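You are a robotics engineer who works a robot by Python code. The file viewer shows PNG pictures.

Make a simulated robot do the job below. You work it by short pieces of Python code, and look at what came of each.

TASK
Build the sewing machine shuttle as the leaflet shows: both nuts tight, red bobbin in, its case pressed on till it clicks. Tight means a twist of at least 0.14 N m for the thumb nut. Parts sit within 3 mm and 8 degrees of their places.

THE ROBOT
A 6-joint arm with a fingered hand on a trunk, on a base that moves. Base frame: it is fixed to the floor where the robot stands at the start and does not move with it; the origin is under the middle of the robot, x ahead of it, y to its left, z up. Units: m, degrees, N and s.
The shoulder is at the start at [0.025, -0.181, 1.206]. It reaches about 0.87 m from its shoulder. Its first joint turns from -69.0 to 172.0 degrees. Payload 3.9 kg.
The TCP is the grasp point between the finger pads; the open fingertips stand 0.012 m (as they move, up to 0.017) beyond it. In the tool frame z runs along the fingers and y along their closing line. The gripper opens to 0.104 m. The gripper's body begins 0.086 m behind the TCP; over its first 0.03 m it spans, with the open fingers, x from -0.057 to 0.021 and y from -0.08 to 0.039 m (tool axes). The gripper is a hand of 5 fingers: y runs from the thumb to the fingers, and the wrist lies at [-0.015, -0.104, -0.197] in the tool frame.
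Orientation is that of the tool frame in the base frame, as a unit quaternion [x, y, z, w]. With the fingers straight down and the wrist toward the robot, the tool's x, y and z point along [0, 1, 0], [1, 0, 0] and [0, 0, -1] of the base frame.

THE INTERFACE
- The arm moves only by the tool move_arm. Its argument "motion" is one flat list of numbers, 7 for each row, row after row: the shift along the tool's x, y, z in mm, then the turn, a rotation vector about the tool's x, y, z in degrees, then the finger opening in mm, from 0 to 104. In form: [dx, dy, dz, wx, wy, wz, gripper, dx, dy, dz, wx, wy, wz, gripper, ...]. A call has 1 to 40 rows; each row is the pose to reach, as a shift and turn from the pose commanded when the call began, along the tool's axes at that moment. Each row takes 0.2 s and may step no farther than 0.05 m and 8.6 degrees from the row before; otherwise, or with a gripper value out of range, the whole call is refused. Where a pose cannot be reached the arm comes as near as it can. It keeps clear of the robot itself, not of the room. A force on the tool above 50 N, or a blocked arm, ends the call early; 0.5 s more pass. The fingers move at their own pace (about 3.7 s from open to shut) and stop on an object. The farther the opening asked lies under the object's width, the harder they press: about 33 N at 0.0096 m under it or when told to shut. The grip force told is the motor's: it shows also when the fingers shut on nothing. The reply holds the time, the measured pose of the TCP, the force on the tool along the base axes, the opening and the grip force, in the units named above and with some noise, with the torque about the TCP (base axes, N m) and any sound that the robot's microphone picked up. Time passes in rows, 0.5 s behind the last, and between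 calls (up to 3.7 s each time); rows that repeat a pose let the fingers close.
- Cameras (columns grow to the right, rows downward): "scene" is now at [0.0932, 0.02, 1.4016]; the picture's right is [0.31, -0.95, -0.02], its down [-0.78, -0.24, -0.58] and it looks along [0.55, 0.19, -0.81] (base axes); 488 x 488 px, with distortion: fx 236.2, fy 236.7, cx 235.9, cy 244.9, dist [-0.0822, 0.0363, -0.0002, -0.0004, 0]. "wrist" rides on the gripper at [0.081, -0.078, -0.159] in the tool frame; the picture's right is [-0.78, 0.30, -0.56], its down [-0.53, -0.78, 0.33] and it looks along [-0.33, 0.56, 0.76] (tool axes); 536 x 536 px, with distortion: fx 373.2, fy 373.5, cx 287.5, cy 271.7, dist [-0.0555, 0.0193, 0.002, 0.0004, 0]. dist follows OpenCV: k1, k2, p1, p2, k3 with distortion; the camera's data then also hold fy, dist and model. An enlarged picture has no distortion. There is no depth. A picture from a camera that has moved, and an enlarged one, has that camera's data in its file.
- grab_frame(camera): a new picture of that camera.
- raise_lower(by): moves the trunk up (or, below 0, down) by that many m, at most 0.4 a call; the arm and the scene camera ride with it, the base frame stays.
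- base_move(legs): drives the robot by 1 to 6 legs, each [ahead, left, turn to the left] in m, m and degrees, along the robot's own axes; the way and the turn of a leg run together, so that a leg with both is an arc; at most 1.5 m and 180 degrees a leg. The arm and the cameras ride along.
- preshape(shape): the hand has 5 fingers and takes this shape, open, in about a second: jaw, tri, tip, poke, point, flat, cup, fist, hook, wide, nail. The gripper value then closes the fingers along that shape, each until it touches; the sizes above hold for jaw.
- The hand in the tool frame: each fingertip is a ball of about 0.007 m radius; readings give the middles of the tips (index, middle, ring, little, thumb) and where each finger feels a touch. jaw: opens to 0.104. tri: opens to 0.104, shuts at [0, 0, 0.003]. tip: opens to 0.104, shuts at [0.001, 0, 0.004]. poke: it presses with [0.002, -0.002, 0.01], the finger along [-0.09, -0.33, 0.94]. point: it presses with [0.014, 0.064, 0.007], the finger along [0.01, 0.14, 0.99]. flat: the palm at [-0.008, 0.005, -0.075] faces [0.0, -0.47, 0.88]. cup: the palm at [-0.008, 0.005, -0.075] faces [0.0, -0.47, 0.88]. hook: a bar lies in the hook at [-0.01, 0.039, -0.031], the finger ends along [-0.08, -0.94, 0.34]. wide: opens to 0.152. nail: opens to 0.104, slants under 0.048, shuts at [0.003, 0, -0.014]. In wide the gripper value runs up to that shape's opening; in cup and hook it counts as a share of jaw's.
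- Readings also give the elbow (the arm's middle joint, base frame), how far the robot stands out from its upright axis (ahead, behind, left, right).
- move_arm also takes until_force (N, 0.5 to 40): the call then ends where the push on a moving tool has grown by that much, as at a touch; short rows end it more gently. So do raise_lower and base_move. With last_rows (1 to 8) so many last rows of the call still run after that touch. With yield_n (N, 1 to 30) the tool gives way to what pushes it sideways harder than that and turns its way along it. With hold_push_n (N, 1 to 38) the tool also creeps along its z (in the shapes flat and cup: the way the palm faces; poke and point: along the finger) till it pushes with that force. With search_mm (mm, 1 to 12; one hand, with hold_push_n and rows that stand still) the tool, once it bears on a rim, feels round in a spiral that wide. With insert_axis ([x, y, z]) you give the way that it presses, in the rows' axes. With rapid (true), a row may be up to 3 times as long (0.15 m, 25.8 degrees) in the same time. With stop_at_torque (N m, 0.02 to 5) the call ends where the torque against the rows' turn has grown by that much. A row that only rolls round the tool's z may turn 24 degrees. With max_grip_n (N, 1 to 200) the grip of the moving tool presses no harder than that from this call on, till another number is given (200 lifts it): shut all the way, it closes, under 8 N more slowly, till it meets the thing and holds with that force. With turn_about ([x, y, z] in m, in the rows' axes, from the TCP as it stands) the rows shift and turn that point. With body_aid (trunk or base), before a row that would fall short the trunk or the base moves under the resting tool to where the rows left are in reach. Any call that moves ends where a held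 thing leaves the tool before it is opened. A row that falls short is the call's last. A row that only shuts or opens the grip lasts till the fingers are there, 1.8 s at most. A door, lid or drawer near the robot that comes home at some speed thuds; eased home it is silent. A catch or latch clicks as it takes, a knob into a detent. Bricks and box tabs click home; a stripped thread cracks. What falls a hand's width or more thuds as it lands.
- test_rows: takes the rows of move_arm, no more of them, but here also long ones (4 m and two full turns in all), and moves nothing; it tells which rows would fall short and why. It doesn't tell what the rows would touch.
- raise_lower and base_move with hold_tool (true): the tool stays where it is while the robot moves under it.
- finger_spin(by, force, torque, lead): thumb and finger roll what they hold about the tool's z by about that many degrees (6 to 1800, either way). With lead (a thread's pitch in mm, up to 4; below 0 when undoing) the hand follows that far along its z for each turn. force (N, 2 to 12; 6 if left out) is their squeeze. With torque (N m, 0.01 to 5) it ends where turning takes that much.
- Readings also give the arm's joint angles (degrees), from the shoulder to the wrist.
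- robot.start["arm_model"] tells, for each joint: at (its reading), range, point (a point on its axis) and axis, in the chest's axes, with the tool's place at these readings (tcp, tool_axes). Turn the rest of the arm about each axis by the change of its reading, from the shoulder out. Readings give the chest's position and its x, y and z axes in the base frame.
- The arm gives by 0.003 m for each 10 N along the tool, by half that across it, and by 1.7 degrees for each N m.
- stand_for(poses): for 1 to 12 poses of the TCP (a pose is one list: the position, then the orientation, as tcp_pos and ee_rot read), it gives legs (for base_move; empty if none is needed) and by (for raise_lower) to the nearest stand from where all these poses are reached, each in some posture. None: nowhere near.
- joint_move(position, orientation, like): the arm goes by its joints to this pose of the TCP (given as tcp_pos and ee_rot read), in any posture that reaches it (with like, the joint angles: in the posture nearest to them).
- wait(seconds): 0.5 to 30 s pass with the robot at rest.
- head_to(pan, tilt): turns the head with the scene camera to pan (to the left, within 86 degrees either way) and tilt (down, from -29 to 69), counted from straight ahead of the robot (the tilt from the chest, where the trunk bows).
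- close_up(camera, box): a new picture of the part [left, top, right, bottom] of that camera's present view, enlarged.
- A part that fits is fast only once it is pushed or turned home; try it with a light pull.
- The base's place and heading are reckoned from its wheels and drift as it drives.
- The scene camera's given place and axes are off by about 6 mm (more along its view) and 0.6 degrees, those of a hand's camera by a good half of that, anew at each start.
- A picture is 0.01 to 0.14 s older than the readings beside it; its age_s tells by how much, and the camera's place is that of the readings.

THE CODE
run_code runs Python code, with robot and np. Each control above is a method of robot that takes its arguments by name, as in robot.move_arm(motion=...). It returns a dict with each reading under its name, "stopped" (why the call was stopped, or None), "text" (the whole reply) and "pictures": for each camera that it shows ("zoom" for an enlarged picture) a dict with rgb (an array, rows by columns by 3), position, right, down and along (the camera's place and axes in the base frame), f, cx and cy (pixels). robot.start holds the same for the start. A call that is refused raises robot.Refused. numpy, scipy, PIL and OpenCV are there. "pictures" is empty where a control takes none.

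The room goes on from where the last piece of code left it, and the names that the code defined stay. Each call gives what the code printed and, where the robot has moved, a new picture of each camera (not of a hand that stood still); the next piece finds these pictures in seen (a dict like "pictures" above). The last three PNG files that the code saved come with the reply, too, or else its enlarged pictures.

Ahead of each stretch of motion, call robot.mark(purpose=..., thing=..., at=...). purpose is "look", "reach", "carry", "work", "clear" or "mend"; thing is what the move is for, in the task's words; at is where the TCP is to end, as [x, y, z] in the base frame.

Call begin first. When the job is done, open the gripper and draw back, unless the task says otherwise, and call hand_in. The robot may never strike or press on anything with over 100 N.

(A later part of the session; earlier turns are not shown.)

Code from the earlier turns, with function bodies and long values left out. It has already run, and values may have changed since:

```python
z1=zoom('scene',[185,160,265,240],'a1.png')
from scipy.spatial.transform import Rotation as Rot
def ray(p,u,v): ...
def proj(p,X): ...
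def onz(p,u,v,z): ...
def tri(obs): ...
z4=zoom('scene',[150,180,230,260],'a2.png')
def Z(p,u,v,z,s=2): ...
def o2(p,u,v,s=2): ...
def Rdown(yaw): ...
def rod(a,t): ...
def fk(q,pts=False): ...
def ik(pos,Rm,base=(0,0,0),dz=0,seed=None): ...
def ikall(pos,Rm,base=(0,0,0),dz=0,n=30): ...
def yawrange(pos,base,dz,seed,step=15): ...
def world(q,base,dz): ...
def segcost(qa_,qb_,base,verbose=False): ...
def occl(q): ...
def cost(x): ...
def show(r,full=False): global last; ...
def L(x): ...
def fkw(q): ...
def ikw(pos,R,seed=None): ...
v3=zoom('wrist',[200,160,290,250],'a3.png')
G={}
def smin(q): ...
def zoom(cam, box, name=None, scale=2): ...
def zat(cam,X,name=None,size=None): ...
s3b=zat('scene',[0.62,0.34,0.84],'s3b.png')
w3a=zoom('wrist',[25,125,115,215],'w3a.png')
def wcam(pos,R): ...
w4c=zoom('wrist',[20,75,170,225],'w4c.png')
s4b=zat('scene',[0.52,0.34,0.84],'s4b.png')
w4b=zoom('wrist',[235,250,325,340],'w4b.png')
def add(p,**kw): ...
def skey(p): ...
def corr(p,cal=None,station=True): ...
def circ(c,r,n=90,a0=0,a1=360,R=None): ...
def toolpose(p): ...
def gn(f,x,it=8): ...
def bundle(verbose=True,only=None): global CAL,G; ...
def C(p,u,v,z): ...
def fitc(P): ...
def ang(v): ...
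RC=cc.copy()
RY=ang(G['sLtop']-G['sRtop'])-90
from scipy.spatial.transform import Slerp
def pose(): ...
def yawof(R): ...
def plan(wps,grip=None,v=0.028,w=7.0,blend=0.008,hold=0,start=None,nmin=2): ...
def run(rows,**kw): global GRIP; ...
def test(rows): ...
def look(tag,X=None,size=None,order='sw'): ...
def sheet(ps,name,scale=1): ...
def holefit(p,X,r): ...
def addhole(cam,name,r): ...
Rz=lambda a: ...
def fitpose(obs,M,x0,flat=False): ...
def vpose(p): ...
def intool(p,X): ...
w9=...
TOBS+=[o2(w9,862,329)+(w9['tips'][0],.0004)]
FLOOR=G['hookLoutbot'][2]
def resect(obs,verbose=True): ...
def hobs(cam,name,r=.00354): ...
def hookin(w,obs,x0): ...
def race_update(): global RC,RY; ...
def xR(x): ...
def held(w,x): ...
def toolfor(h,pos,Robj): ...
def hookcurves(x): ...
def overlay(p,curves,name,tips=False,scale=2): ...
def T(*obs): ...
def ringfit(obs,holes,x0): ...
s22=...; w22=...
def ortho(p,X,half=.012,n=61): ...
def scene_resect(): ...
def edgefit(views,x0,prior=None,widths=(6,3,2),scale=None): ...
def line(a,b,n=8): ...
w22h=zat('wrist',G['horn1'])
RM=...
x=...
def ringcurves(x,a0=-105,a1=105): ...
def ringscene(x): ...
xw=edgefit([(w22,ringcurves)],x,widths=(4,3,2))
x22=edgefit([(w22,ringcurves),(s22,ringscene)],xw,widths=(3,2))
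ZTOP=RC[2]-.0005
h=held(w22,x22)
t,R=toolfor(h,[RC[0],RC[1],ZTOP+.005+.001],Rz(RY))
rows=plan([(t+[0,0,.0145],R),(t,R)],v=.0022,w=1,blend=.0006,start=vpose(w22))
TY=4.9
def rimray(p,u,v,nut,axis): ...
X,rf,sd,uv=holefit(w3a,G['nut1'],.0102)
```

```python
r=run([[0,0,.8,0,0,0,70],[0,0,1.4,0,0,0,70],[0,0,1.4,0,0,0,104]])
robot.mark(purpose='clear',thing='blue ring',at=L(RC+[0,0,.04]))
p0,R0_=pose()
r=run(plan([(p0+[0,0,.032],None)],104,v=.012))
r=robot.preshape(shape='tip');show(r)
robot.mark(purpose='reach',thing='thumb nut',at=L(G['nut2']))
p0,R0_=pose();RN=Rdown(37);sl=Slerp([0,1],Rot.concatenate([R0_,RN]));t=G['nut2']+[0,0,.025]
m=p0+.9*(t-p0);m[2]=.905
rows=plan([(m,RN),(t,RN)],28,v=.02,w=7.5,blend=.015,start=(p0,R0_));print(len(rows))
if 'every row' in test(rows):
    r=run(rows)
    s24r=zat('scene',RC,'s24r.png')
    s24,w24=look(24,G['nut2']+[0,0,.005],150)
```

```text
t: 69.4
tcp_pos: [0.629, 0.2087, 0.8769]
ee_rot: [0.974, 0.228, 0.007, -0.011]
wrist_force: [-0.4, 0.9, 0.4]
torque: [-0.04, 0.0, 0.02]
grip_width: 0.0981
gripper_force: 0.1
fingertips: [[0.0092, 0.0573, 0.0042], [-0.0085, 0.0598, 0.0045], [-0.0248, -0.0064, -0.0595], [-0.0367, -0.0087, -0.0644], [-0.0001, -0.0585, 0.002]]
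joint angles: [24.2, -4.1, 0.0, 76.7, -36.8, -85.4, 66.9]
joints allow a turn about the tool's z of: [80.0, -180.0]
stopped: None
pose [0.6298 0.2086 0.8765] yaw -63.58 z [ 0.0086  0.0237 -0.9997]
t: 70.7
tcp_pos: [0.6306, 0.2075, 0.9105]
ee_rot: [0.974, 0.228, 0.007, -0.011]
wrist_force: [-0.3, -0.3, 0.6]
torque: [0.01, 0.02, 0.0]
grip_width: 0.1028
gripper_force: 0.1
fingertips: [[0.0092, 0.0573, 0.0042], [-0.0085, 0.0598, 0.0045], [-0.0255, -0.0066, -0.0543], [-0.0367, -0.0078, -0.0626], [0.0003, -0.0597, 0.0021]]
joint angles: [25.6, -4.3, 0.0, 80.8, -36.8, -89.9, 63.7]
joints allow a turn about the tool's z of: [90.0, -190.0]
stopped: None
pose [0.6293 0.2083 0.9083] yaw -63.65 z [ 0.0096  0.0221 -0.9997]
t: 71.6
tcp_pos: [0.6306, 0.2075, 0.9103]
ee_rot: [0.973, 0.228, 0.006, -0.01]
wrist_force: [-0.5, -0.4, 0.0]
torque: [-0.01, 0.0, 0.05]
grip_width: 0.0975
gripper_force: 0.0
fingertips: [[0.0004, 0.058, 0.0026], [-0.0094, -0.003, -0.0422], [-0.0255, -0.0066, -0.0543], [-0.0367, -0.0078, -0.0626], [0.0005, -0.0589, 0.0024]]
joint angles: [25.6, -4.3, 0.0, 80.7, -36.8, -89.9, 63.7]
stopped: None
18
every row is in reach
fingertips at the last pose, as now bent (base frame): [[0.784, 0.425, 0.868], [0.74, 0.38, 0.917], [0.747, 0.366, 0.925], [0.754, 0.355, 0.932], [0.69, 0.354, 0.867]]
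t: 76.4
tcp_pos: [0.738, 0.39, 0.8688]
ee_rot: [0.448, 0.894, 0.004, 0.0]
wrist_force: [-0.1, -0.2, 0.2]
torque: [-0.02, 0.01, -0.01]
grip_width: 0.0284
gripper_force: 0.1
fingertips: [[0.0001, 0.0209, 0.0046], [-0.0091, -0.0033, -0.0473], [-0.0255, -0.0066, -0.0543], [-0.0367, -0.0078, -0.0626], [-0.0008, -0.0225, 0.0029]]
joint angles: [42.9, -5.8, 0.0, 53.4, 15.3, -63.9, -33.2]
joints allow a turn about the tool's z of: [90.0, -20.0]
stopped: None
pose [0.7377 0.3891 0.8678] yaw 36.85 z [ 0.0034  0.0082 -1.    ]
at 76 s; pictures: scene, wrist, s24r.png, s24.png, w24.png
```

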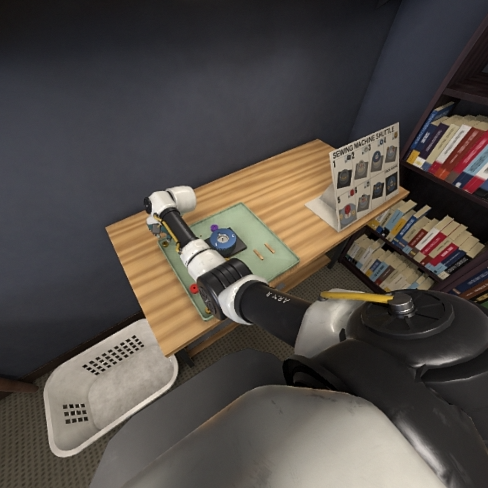

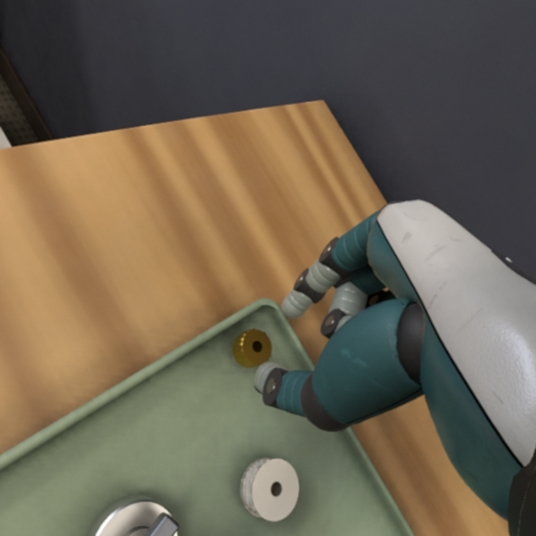

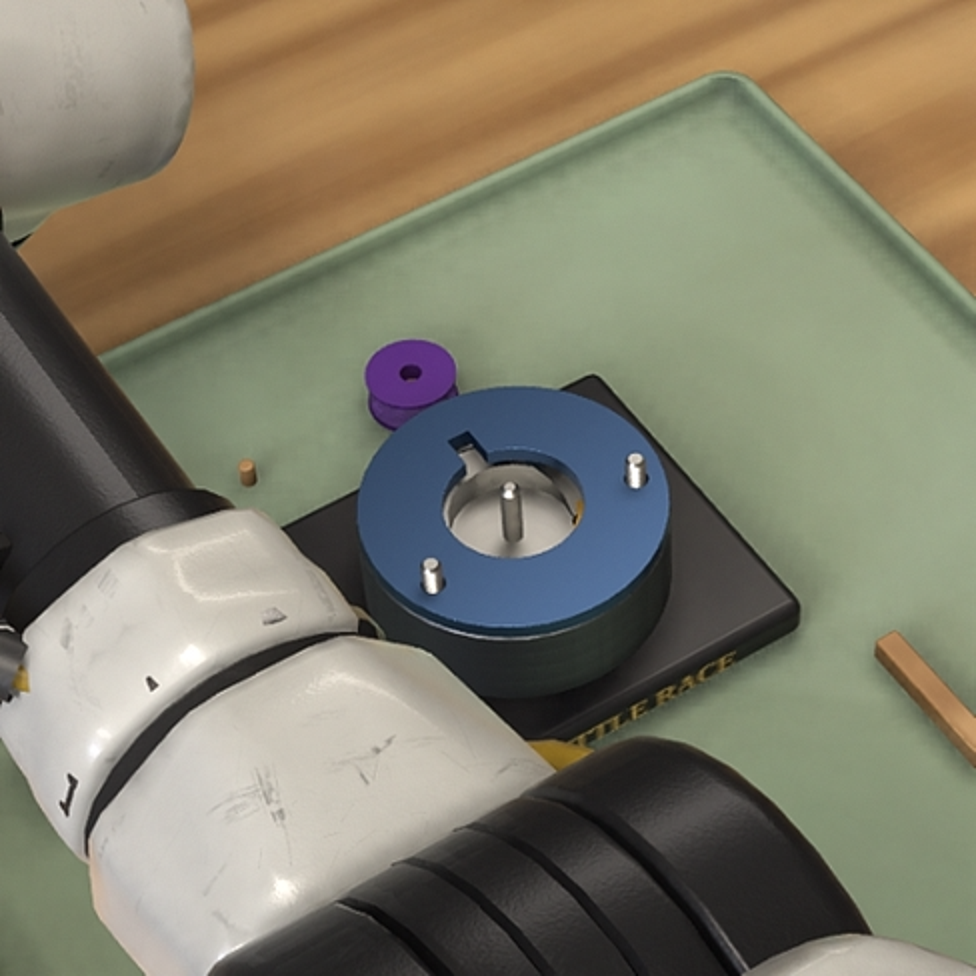

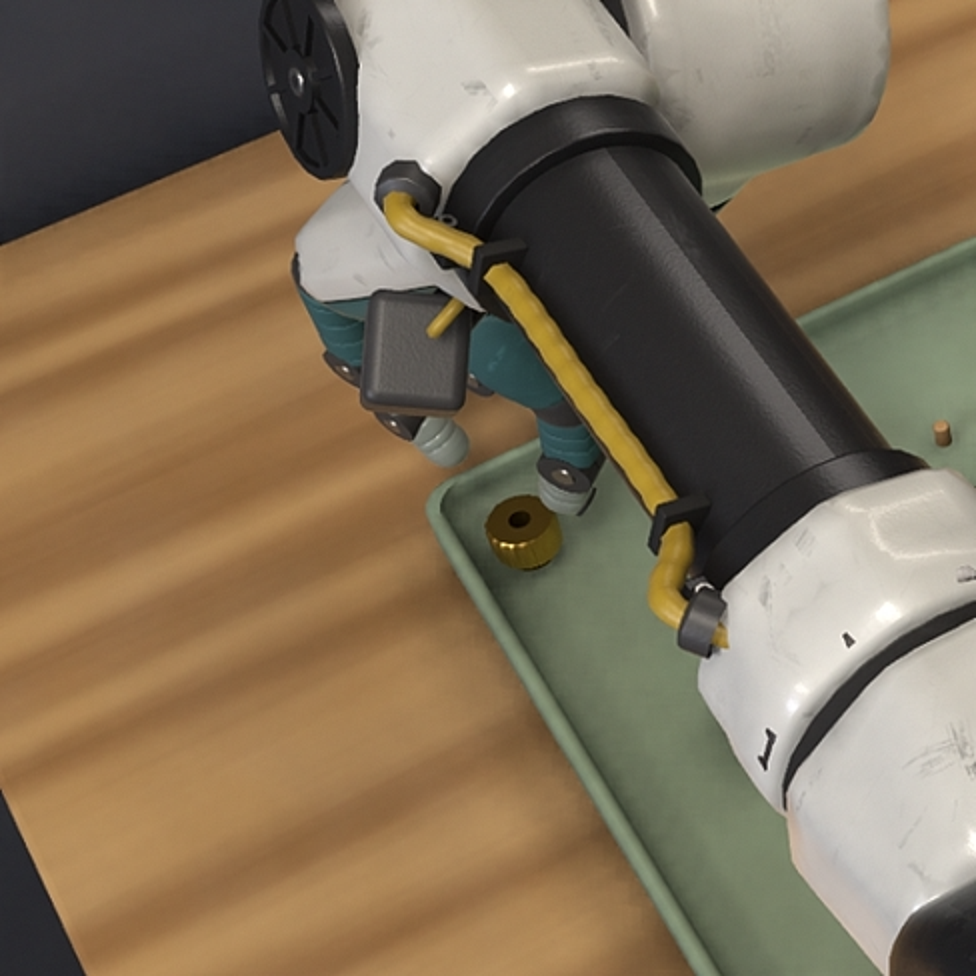

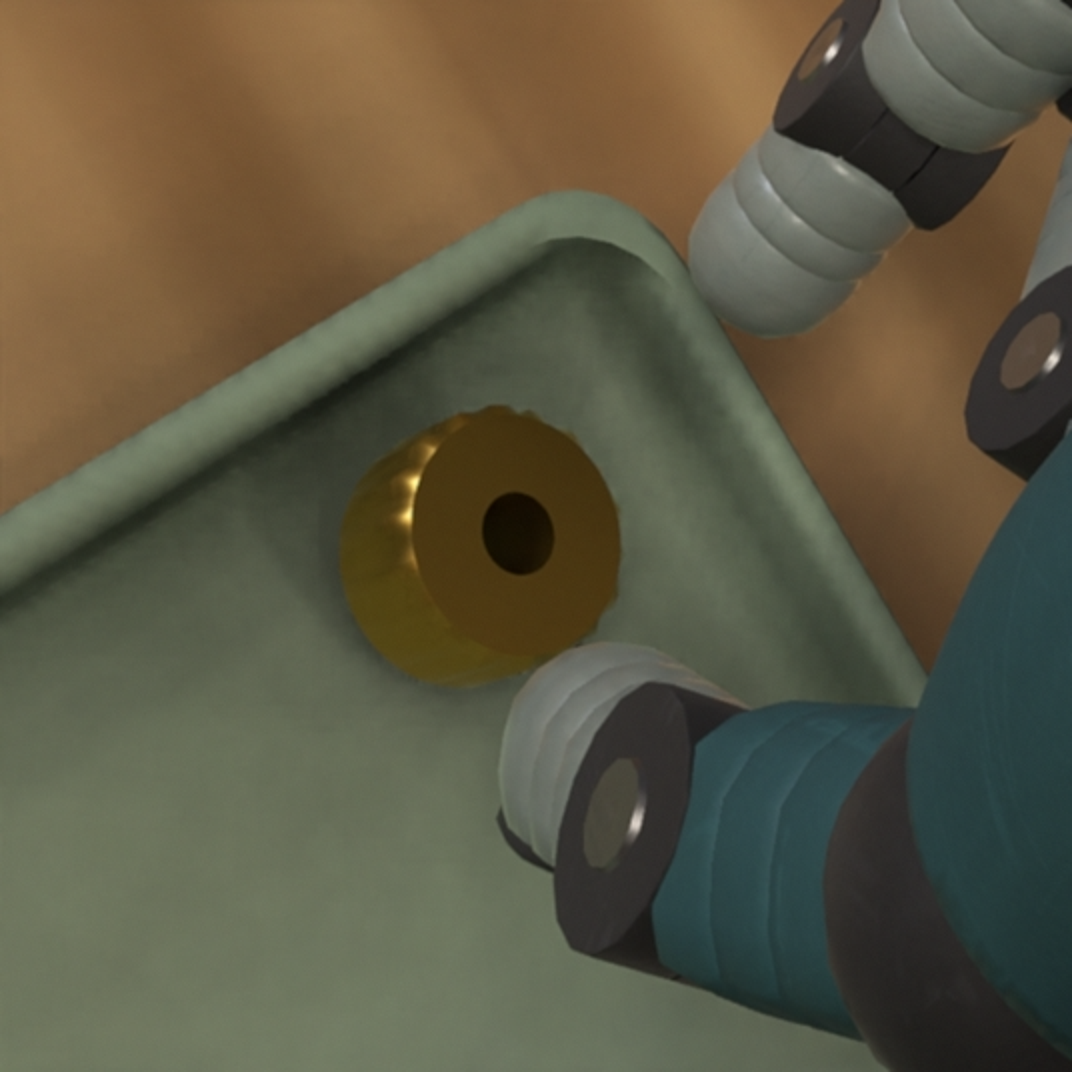

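```python
addhole('wrist','white',.00354);addhole('wrist','nut2',.00336)
TOBS+=[o2(w24,775,250)+(w24['tips'][0],.0004)]
bundle(only=['nut2','nut1','sLtop','sRtop']);race_update()
print(intool(w24,G['nut2'])*1000)
t=G['nut2']-RN.apply([-.0002,-.0002,-.0007])
rows=plan([(t+[0,0,.014],RN),(t,RN)],v=.006,blend=.002,start=vpose(w24));print(rows[-1])
r=run(rows,until_force=3)
w25=zat('wrist',G['nut2'],'w25.png',150)
resect(hobs('wrist','white')+hobs('wrist','nut2',.00336));print(intool(w25,G['nut2'])*1000)
overlay(w25,[],'w25.png',tips=True)
```

```text
white [-1.33  1.01  0.  ] 3.52 0.018 True
nut2 [-1.43  0.66  0.  ] 3.32 0.017 True
cost 124.74228402509092 219
scene [0.0474 1.3219 6.3078] [ 0.4898 -0.5109  0.0009]
wrist [-2.5532  1.2709 -2.922 ] [0.1877 0.1772 0.2449]
odo [-0.0025  0.0046 -0.0028] max station 1.3
sLtop [0.6155 0.2419 0.8822] [0.4 0.3 0.5]
sRtop [0.6214 0.1731 0.8821] [0.4 0.3 0.5]
nut1 [0.4338 0.3588 0.8425] [0.5 0.6 0.6]
nut2 [0.7365 0.3906 0.8424] [0.6 0.5 0.6]
big [('sRtop', ('wrist', 7.5), array([-0.3,  3. ]))]
tips [ 0.3 -1.4 -0.3  0.4  0.3  1.1 -0.4 -0.   0.5  1.8  0.9 -0.9 -0.5 -0.5  0.2 -2.1 -0.7  1.4]
race [0.631  0.2086 0.8702] 4.924804767953347
[ 2.7282 -0.6422 26.2417]
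[ 2.9259 -0.4482 26.944   0.4461 -0.2283 -0.1418 28.    ]
t: 78.6
tcp_pos: [0.7367, 0.3912, 0.845]
ee_rot: [0.448, 0.894, -0.001, 0.002]
wrist_force: [0.4, -1.6, 0.9]
torque: [-0.03, -0.03, -0.01]
grip_width: 0.0266
gripper_force: 0.2
fingertips: [[-0.0002, 0.0197, 0.0033], [-0.0091, -0.0033, -0.0473], [-0.0255, -0.0066, -0.0543], [-0.0367, -0.0078, -0.0626], [-0.0008, -0.0225, 0.0029]]
touch: [[0.0033, 0.0257, 0.0062], -, -, -, -]
joint angles: [43.2, -6.1, 0.0, 48.4, 15.0, -59.3, -34.4]
joints allow a turn about the tool's z of: [80.0, -20.0]
stopped in row 7: the force on the tool changed by as much as was asked; the commanded pose now lies on the row's line, as far along as the tool got
stopped: stopped in row 7: the force on the tool changed by as much as was asked; the commanded pose now lies on the row's line, as far along as the tool got
pose [0.7365 0.3919 0.845 ] yaw 36.8 z [ 0.0066 -0.0034 -1.    ]
resect [ 0.35  0.72  0.91 -0.09  0.03 -0.29] res [ 0.1 -0.2 -0.1  0.3]
[-0.0505 -0.8717  1.8931]
at 79 s; pictures: scene, wrist, w25.png
```

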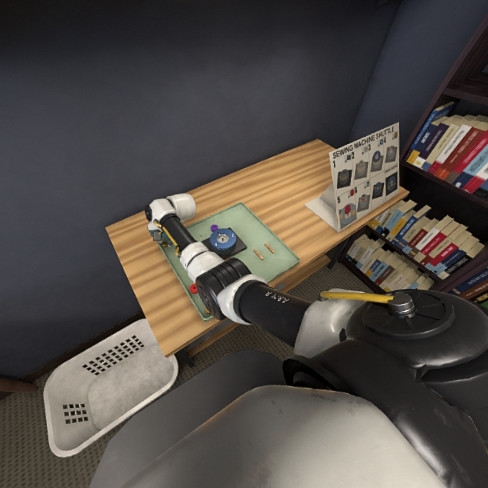

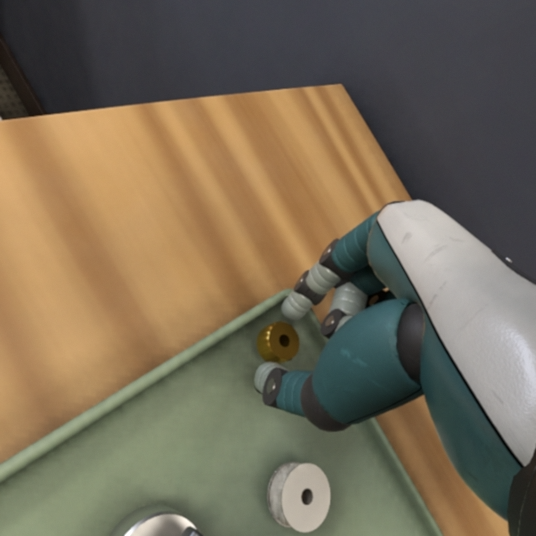

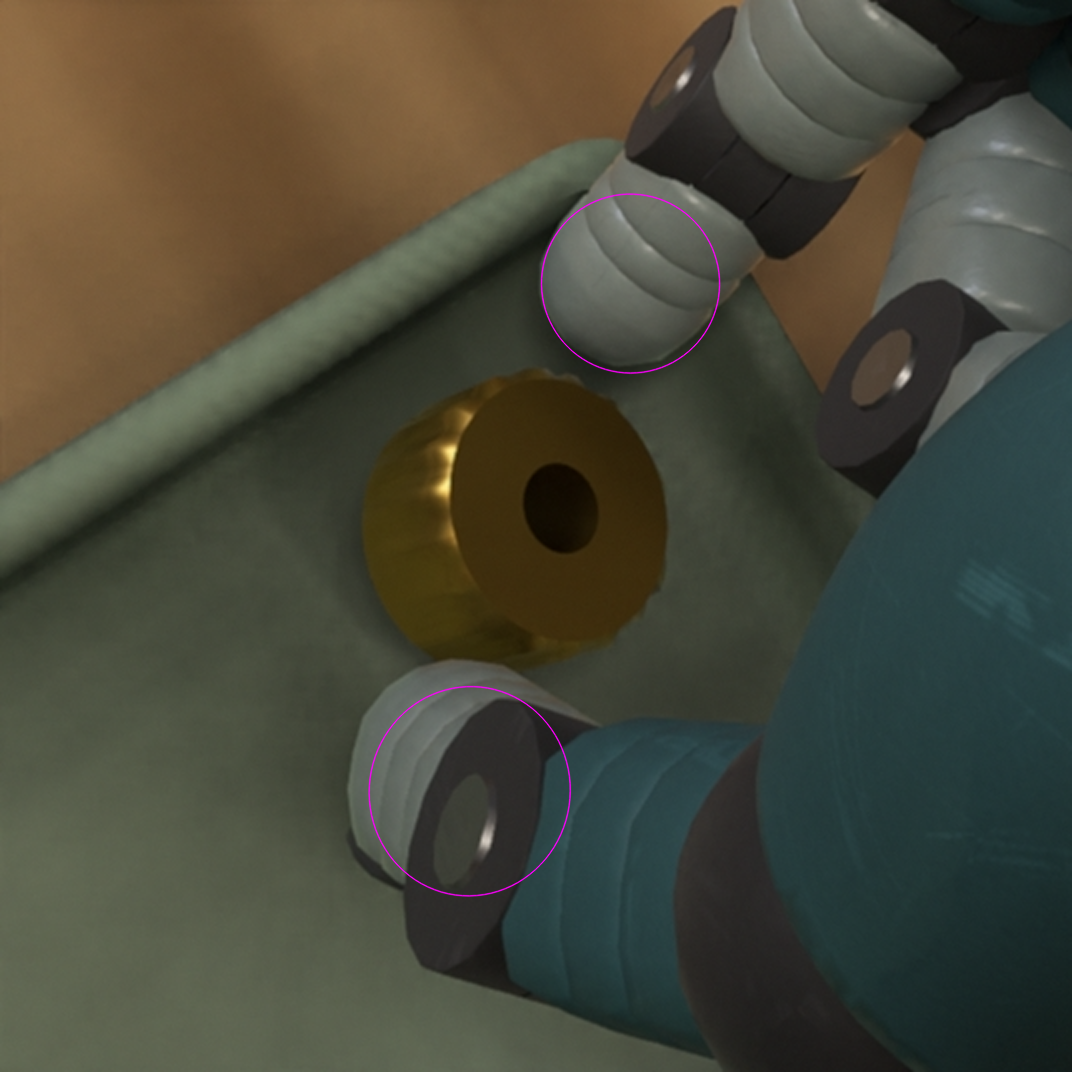

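```python
r=run([[0,-1,0,0,0,0,24],[0,-1,1.0,0,0,0,24],[0,-.8,2.0,0,0,0,24],[0,-.6,2.2,0,0,0,24]]+[[0,-.6,2.2,0,0,0,10]]*4,max_grip_n=7)
w26=zat('wrist',G['nut2'],'w26.png',150)
resect(hobs('wrist','white'))
def nutin(w,X0):
    def cur(x):
        R=xR(np.r_[x,0]);return [circ(x[:3],.00333,30,0,348,R),circ(x[:3],.0097,40,0,351,R)]
    X=holefit(w,X0,.00333)[0]
    x=edgefit([(w,cur)],np.r_[X,0,0],widths=(4,2,2),scale=[.001]*3+[1]*2)
    R=xR(np.r_[x,0]);o,Rt=vpose(w)
    print('nut top in tool',intool(w,x[:3])*1000,'axis in tool',Rt.inv().apply(R.apply([0,0,-1])));return x,cur(x)
x,cv=nutin(w26,G['nut2']);overlay(w26,cv,'w26.png',tips=True)
```

```text
t: 80.4
tcp_pos: [0.7365, 0.3911, 0.8445]
ee_rot: [0.448, 0.894, 0.0, 0.002]
wrist_force: [0.3, 1.2, 1.3]
mean force: [0.01, 0.27, 1.46]
torque: [0.01, -0.01, 0.0]
grip_width: 0.0209
gripper_force: 6.4
fingertips: [[0.0014, 0.0144, 0.0034], [-0.0088, -0.0021, -0.0582], [-0.0257, -0.0059, -0.0651], [-0.0367, -0.0054, -0.0696], [0.0, -0.0167, 0.0024]]
touch: [[0.0008, 0.0101, 0.0028], -, -, -, [0.0001, -0.0108, 0.0019]]
joint angles: [42.8, -6.1, 0.0, 48.9, 15.0, -59.4, -34.4]
joints allow a turn about the tool's z of: [80.0, -20.0]
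stopped: None
pose [0.7356 0.3915 0.8423] yaw 36.82 z [ 0.0064 -0.0036 -1.    ]
resect [ 0.73  0.37 -0.27 -0.16  0.23 -0.13] res [0.1 0. ]
edgefit [ 0.7361  0.3903  0.8417 -0.0017  0.4292] n 62 med 0.12
nut top in tool [-0.5481 -0.1042  1.1214] axis in tool [ 0.0117 -0.0089  0.9999]
at 80 s; pictures: scene, wrist, w26.png
```

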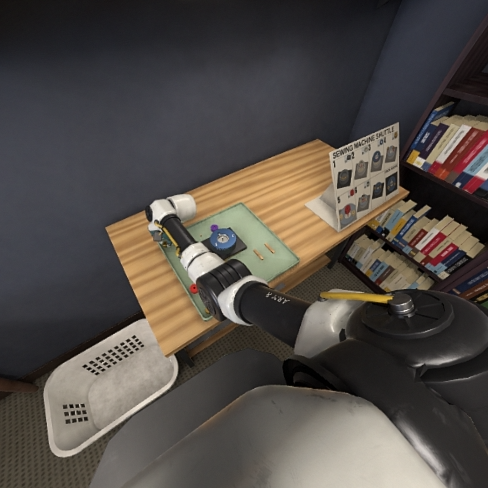

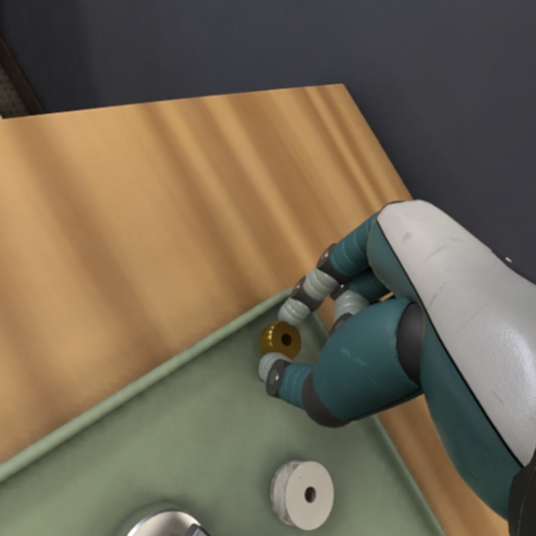

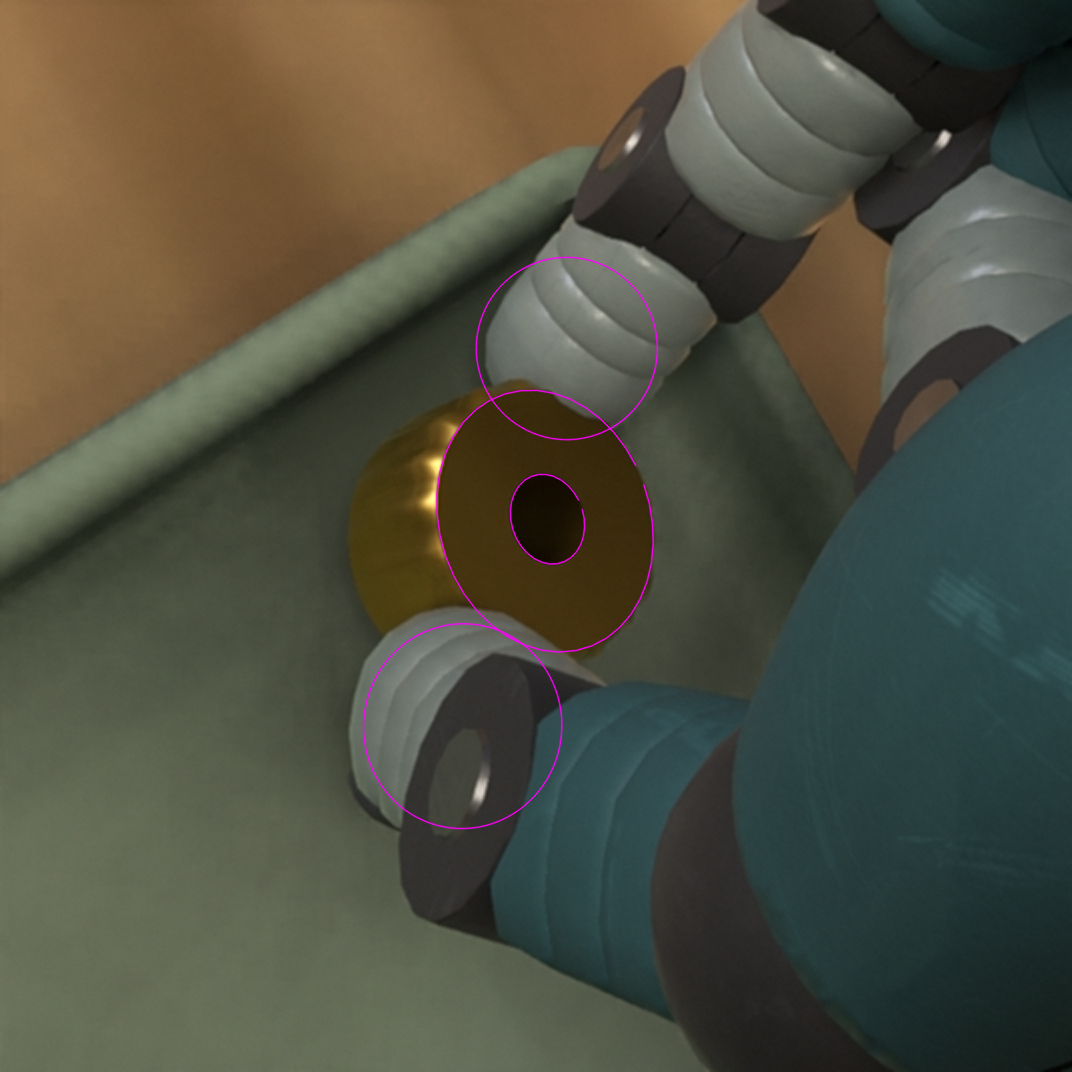

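```python
NH=G['nut2'][2]-FLOOR
t=G['sRtop']+[0,0,NH+.0006+.006]
robot.mark(purpose='carry',thing='thumb nut',at=L(t-[0,0,.007]))
p0,R0_=vpose(w26);m=p0+.35*(t-p0);m[2]=.912;m2=p0+.93*(t-p0);m2[2]=.92
rows=plan([(p0+[0,0,.022],None),(m,RN),(m2,RN),(t,RN)],v=.024,blend=.012,start=(p0,R0_));print(len(rows))
r=run(rows)
s27,w27=look(27,G['sRtop']+[0,0,.01],130)
```

```text
14
t: 83.6
tcp_pos: [0.622, 0.1733, 0.9071]
ee_rot: [0.444, 0.896, -0.001, -0.001]
wrist_force: [0.2, 0.2, -1.2]
torque: [-0.01, 0.0, -0.01]
grip_width: 0.0208
gripper_force: 6.9
fingertips: [[0.001, 0.015, 0.0035], [-0.009, -0.0018, -0.06], [-0.0257, -0.0059, -0.0651], [-0.0367, -0.0054, -0.0696], [0.0, -0.0167, 0.0024]]
touch: [[0.0013, 0.0101, 0.0026], -, -, -, [0.0001, -0.0106, 0.0018]]
joint angles: [19.4, 25.9, 0.0, 93.0, 45.3, -79.9, -30.2]
joints allow a turn about the tool's z of: [190.0, -80.0]
stopped: None
pose [0.6214 0.174  0.9059] yaw 37.3 z [-0.0017  0.0004 -1.    ]
at 84 s; pictures: scene, wrist, s27.png, w27.png
```

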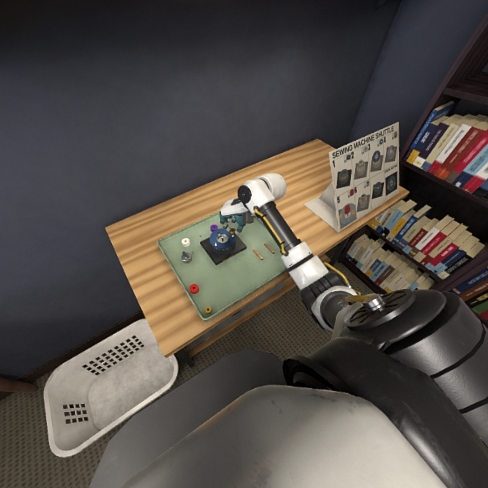

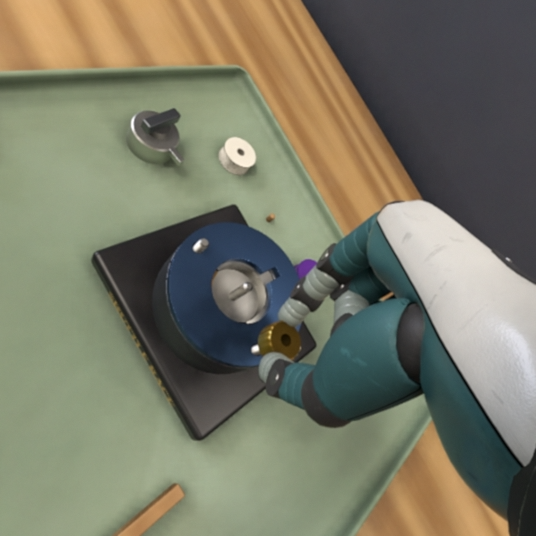

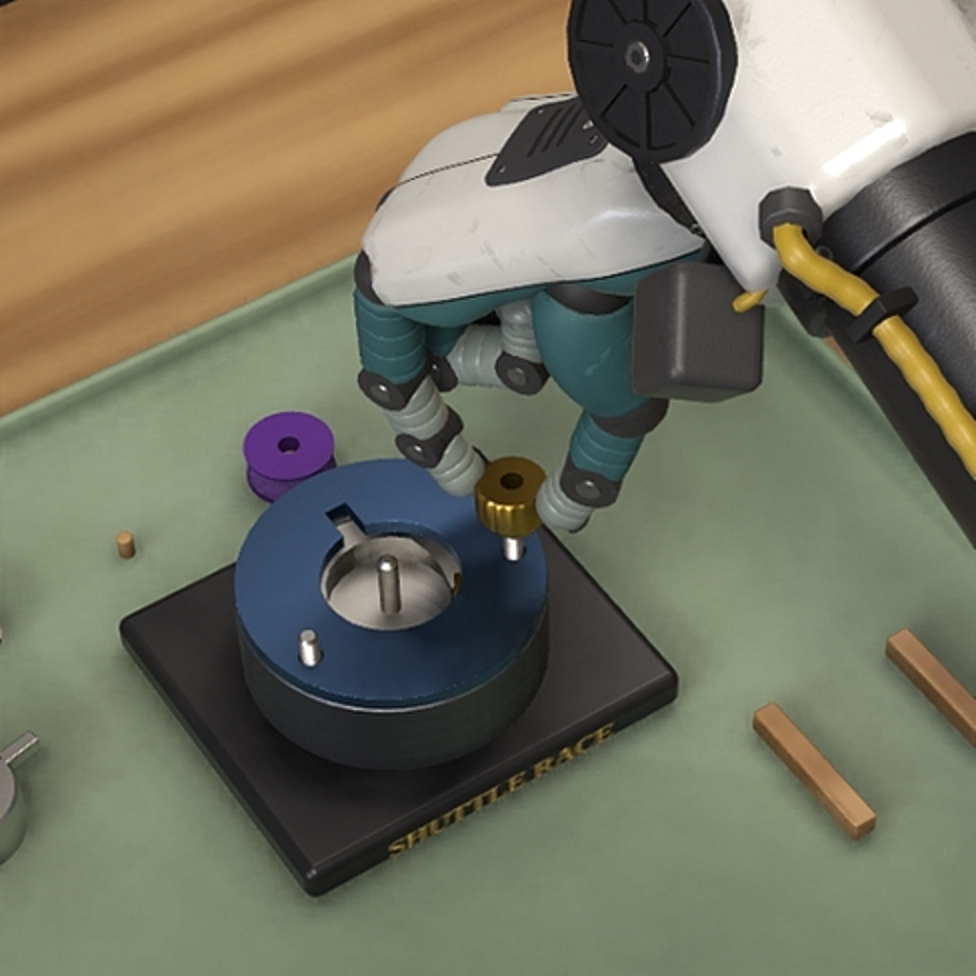

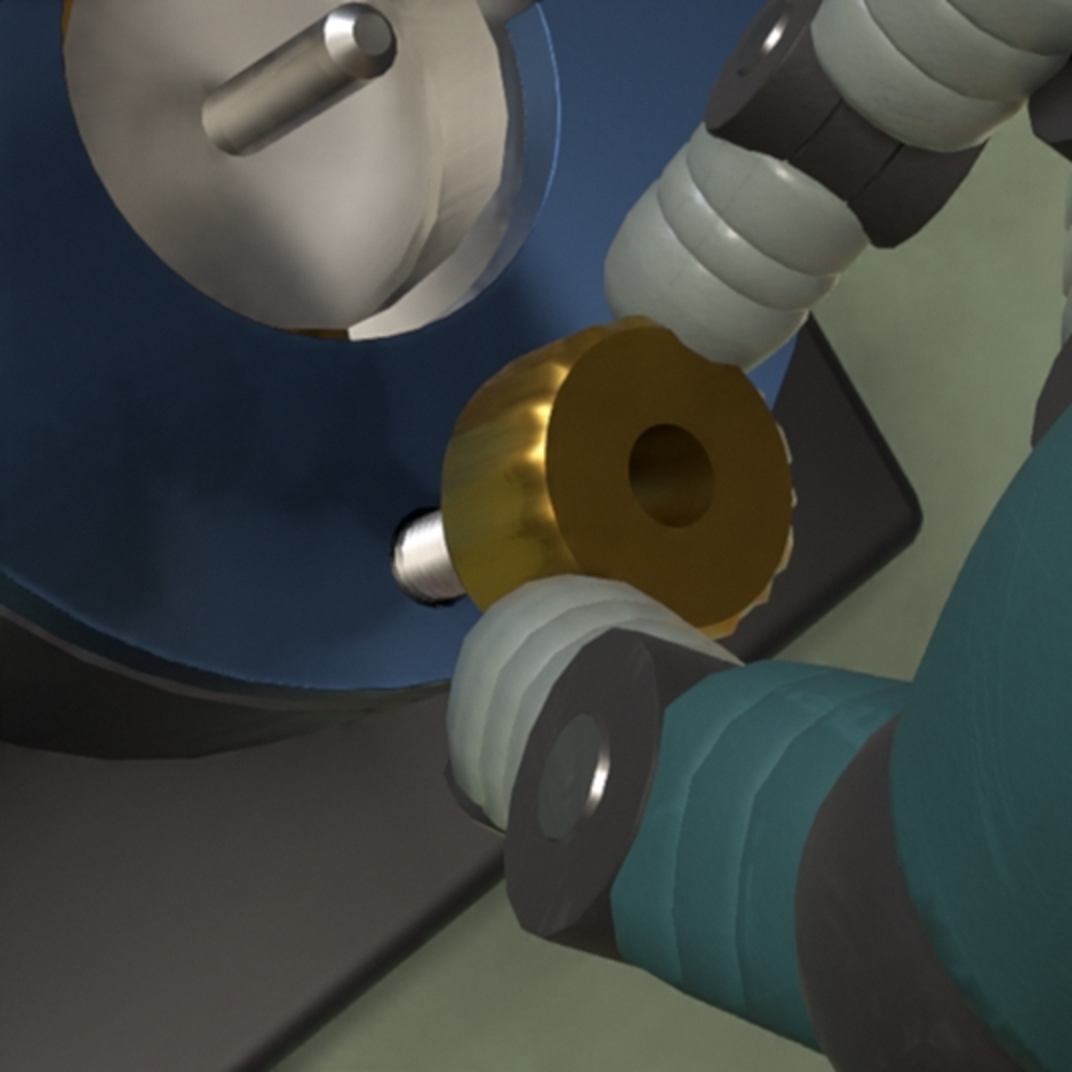

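```python
rr=[holefit(w,G['nut2'],.0097)[1] for w in (w24,w25)];print(rr);NR=np.mean(rr)
def nutin(w,X0,r0=.00332,r1=None):
    r1=r1 or NR
    def cur(x):
        R=xR(np.r_[x,0]);return [circ(x[:3],r0,30,0,348,R),circ(x[:3],r1,60,0,354,R)]
    X=holefit(w,X0,r0)[0]
    x=edgefit([(w,cur)],np.r_[X,0,0],widths=(5,3,2,2),scale=[.001]*3+[1]*2)
    R=xR(np.r_[x,0]);o,Rt=vpose(w)
    print('top in tool',intool(w,x[:3])*1000,'axis in tool',Rt.inv().apply(R.apply([0,0,-1])));return x,cur(x)
addhole('wrist','white',.00354);addhole('wrist','sLtop',.00205)
add(w27,pin=(373,33));add(s27,pin=(386,560),sLtop=(308,636),purple=(288,444));add(w22,pin=(523,526))
for k,u,v in [('horn1',662,479),('horn2',575,427),('horn3',406,797)]: add(w22h,**{k:(u,v)})
add(w22,drvRout=(663,459))
bundle(only=['pin','sLtop','sRtop','nut2']);race_update()
o,R=vpose(w27)
x27,cv=nutin(w27,o+R.apply([0,-.0005,.0005]))
print('top off',(x27[:3]-G['sRtop'])*1000,'bottom off',(x27[:3]+xR(np.r_[x27,0]).apply([0,0,-NH])-G['sRtop'])*1000)
print('stereo',(T((w27,671,475),(s27,511,481))-G['sRtop'])*1000)
overlay(w27,cv+[circ(G['sRtop']-[0,0,.0075],.003),circ(G['sRtop'],.003)],'a1.png')
```

```text
[np.float64(0.009719592208001572), np.float64(0.009721881291927595)]
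white [ 0.91  0.94 -0.  ] 3.52 0.027 True
sLtop [0.6  0.65 0.  ] 2.08 0.059 True
cost 128.81129040842342 238
scene [0.09   1.1803 6.3785] [ 0.4834 -0.5049  0.0064]
wrist [-2.5688  1.3009 -3.009 ] [0.1794 0.1786 0.2499]
odo [-0.0025  0.0048 -0.0028] max station 1.3
sLtop [0.6154 0.2419 0.8823] [0.4 0.3 0.5]
sRtop [0.6213 0.1731 0.8823] [0.4 0.3 0.5]
nut2 [0.7364 0.3905 0.8426] [0.6 0.4 0.6]
pin [0.6315 0.209  0.8802] [0.4 0.3 0.5]
big [('sRtop', ('wrist', 7.5), array([-0.3,  3. ]))]
tips [ 0.4 -1.5 -0.3  0.4  0.2  1.1 -0.4  0.   0.5  1.6  0.8 -0.8 -0.5 -0.5  0.3 -2.3 -0.6  1.3]
race [0.6309 0.2085 0.8703] 4.91925256718244
edgefit [0.6214 0.1729 0.9037 0.692  2.1785] n 78 med 0.19
top in tool [-0.6492 -0.1774  1.7119] axis in tool [ 0.0314 -0.0213  0.9993]
top off [ 0.056  -0.2037 21.3974] bottom off [-0.5309 -0.0173  5.9715]
stereo [ 0.4718 -0.2413 20.9819]
at 84 s; pictures: a1.png
```

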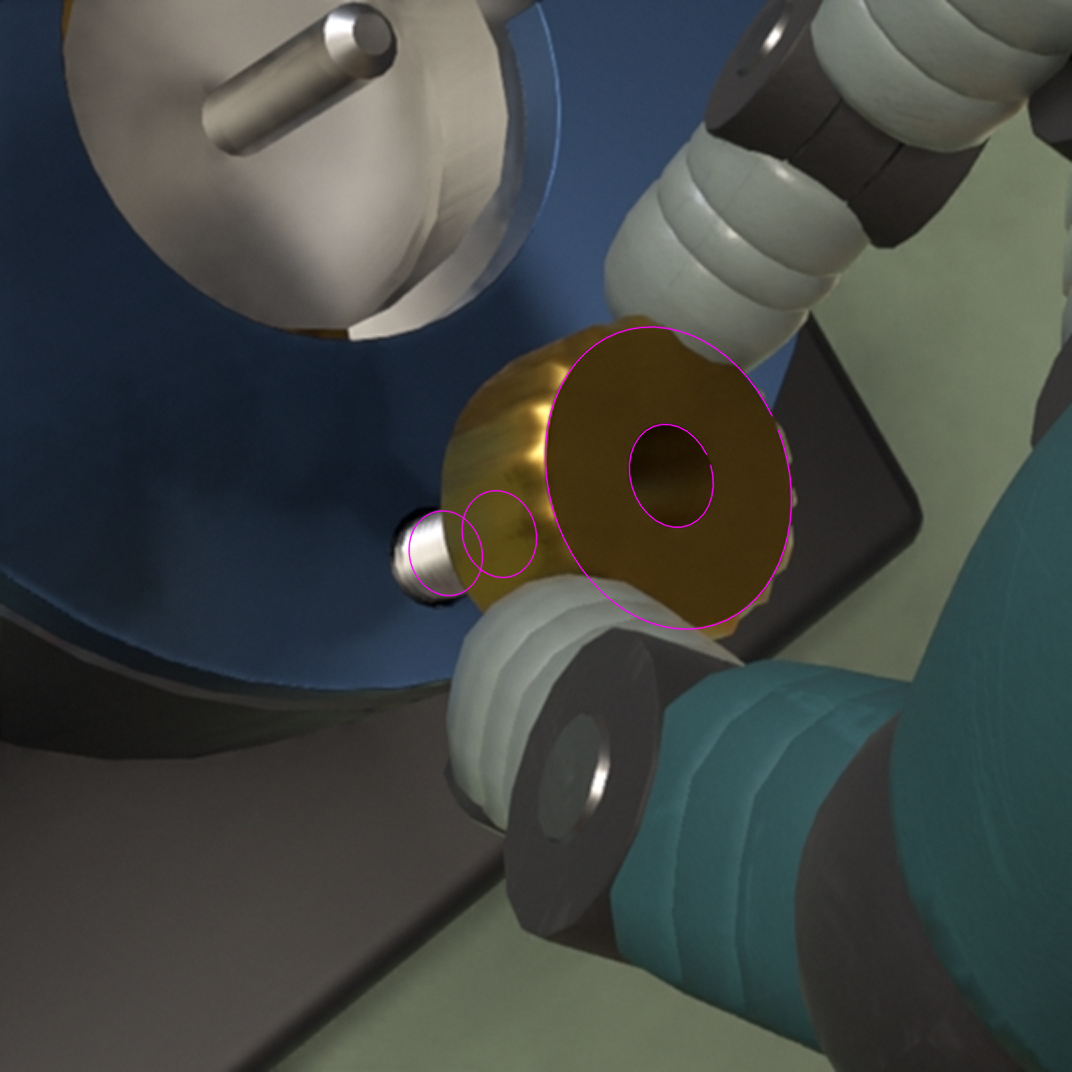

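```python
p0,R0_=vpose(w27)
r=run(plan([(p0+[.0002,0,-.0115],None)],v=.0016,start=(p0,R0_)),until_force=3)
def nutlook(tag,stud,other,X0):
    s,w=look(tag,G[stud]+[0,0,.008],130)
    ob=hobs('wrist','white')
    for k in other: ob+=hobs('wrist',k,{'pin':.0016}.get(k,.00205 if k.startswith('s') else .00332))
    resect(ob);o,R=vpose(w);print('tool',o)
    x,cv=nutin(w,o+R.apply(X0))
    print('top off',(x[:3]-G[stud])*1000,'bottom off',(x[:3]+xR(np.r_[x,0]).apply([0,0,-NH])-G[stud])*1000)
    overlay(w,cv,f'w{tag}.png');return s,w,x
s28,w28,x28=nutlook(28,'sRtop',['sLtop','pin'],[-.0006,-.0002,.0014])
```

```text
t: 85.7
tcp_pos: [0.6222, 0.1746, 0.8968]
ee_rot: [0.444, 0.896, 0.0, 0.0]
wrist_force: [-0.2, 0.5, 2.1]
torque: [0.01, 0.01, 0.01]
grip_width: 0.0208
gripper_force: 7.1
fingertips: [[0.0013, 0.0136, 0.003], [-0.009, -0.0018, -0.06], [-0.0257, -0.0059, -0.0651], [-0.0367, -0.0054, -0.0696], [0.001, -0.0166, 0.0024]]
touch: [[0.0015, 0.0088, 0.0031], -, -, -, [0.0008, -0.0104, 0.0022]]
joint angles: [19.2, 25.4, 0.0, 91.5, 45.0, -78.6, -31.4]
joints allow a turn about the tool's z of: [180.0, -80.0]
stopped: None
pose [0.6207 0.1726 0.8951] yaw 37.3 z [ 0.0006 -0.0013 -1.    ]
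resect [ 0.24 -1.04  0.43  0.19  0.16  0.2 ] res [ 0.1  0.1  0.2 -0.1 -0.2 -0.1]
tool [0.6215 0.1735 0.8953]
edgefit [0.6215 0.173  0.894  0.4982 0.4308] n 84 med 0.11
top in tool [-0.3676 -0.3188  1.2776] axis in tool [ 0.0128 -0.0009  0.9999]
top off [ 0.1659 -0.076  11.7337] bottom off [ 0.0499  0.0582 -3.7034]
at 86 s; pictures: scene, wrist, s28.png, w28.png
```

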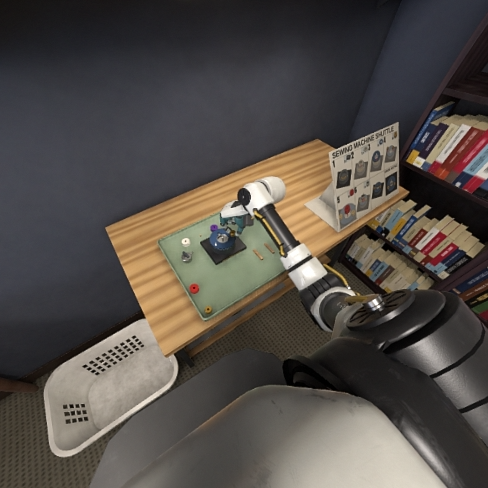

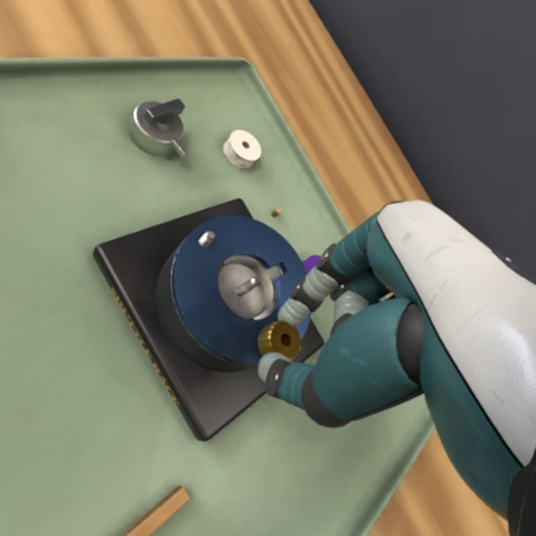

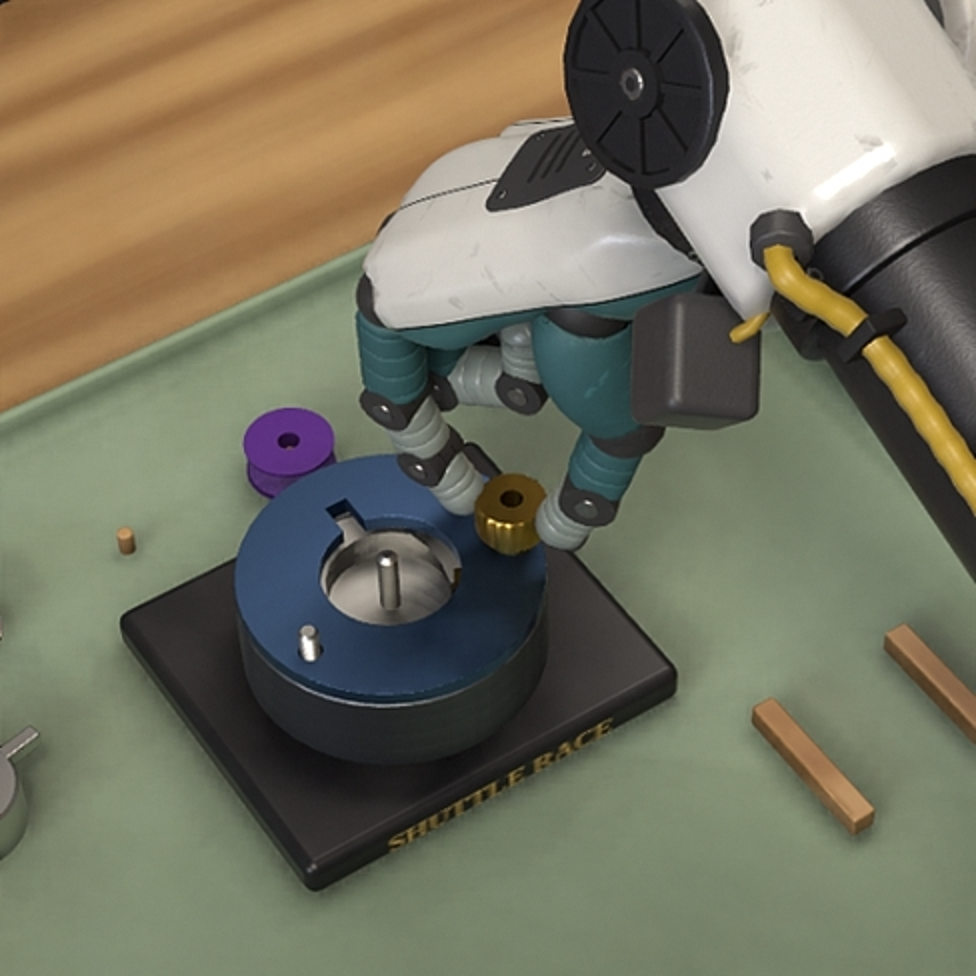

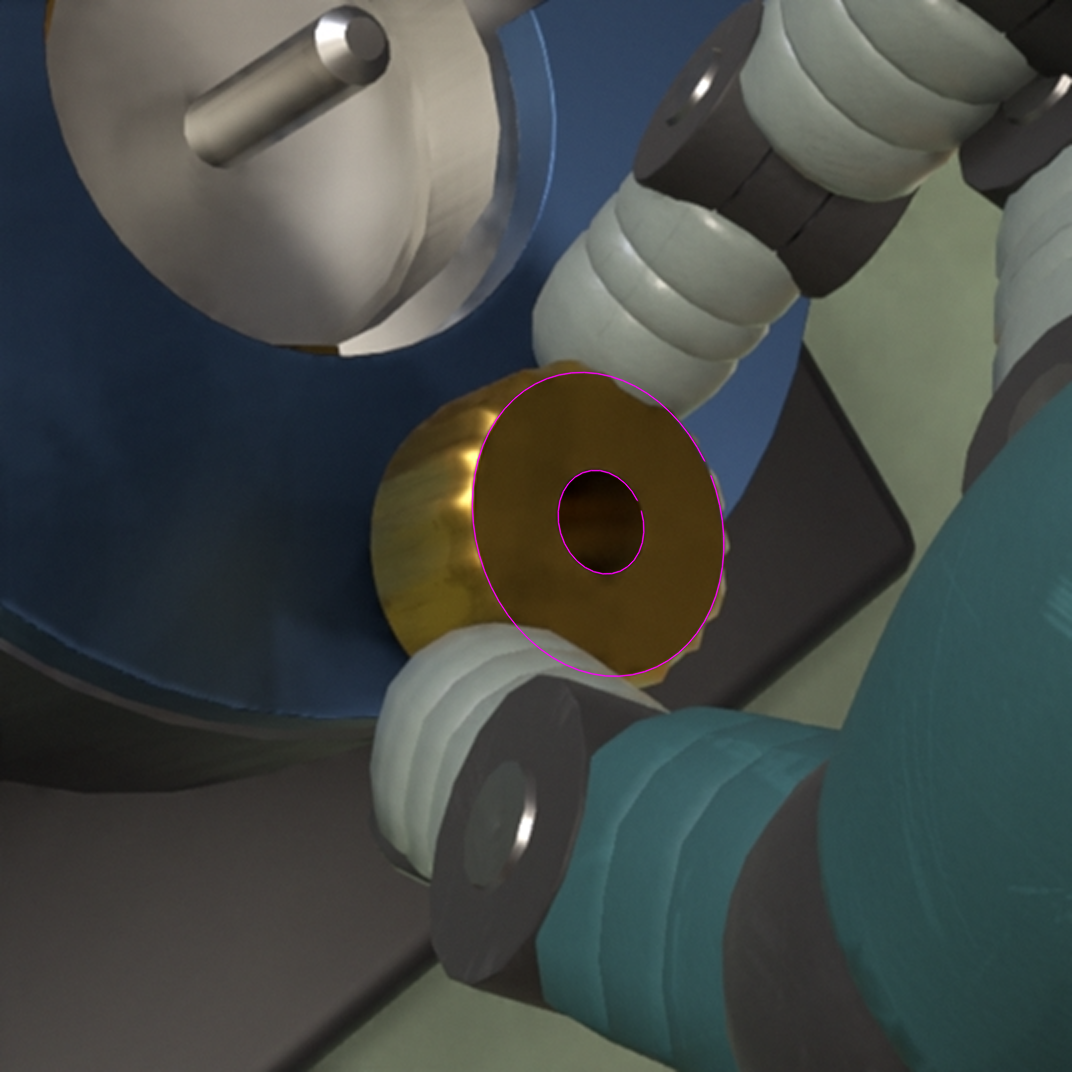

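```python
robot.mark(purpose='work',thing='thumb nut',at=L(G['sRtop']+[0,0,.007]))
r=robot.finger_spin(by=360,force=6,torque=0.06,lead=1.0);show(r)
s29,w29,x29=nutlook(29,'sRtop',['sLtop','pin'],[-.0004,-.0003,.0008])
```

```text
t: 104.3
tcp_pos: [0.6223, 0.1738, 0.8931]
ee_rot: [0.444, 0.896, -0.001, -0.001]
wrist_force: [-0.5, 1.4, 0.8]
torque: [0.02, 0.02, -0.02]
grip_width: 0.0274
gripper_force: 0.1
fingertips: [[0.0064, 0.0188, 0.0046], [-0.0094, -0.0031, -0.051], [-0.0255, -0.0063, -0.0586], [-0.037, -0.0062, -0.0652], [-0.004, -0.0203, 0.004]]
joint angles: [19.2, 25.2, 0.0, 91.1, 44.8, -78.4, -31.7]
fingers rolled: 362.0
strokes: 9
stopped: None
resect [ 0.89  0.42  0.05 -0.39  0.12 -0.15] res [-0.2  0.1  0.  -0.3  0.2  0.2]
tool [0.6223 0.1731 0.8923]
edgefit [0.6217 0.1731 0.8925 0.6172 0.1171] n 85 med 0.11
top in tool [ 0.4091 -0.53   -0.2067] axis in tool [0.0106 0.0058 0.9999]
top off [ 0.3155 -0.0336 10.2378] bottom off [ 0.284   0.1327 -5.1994]
at 104 s; pictures: scene, wrist, s29.png, w29.png
```

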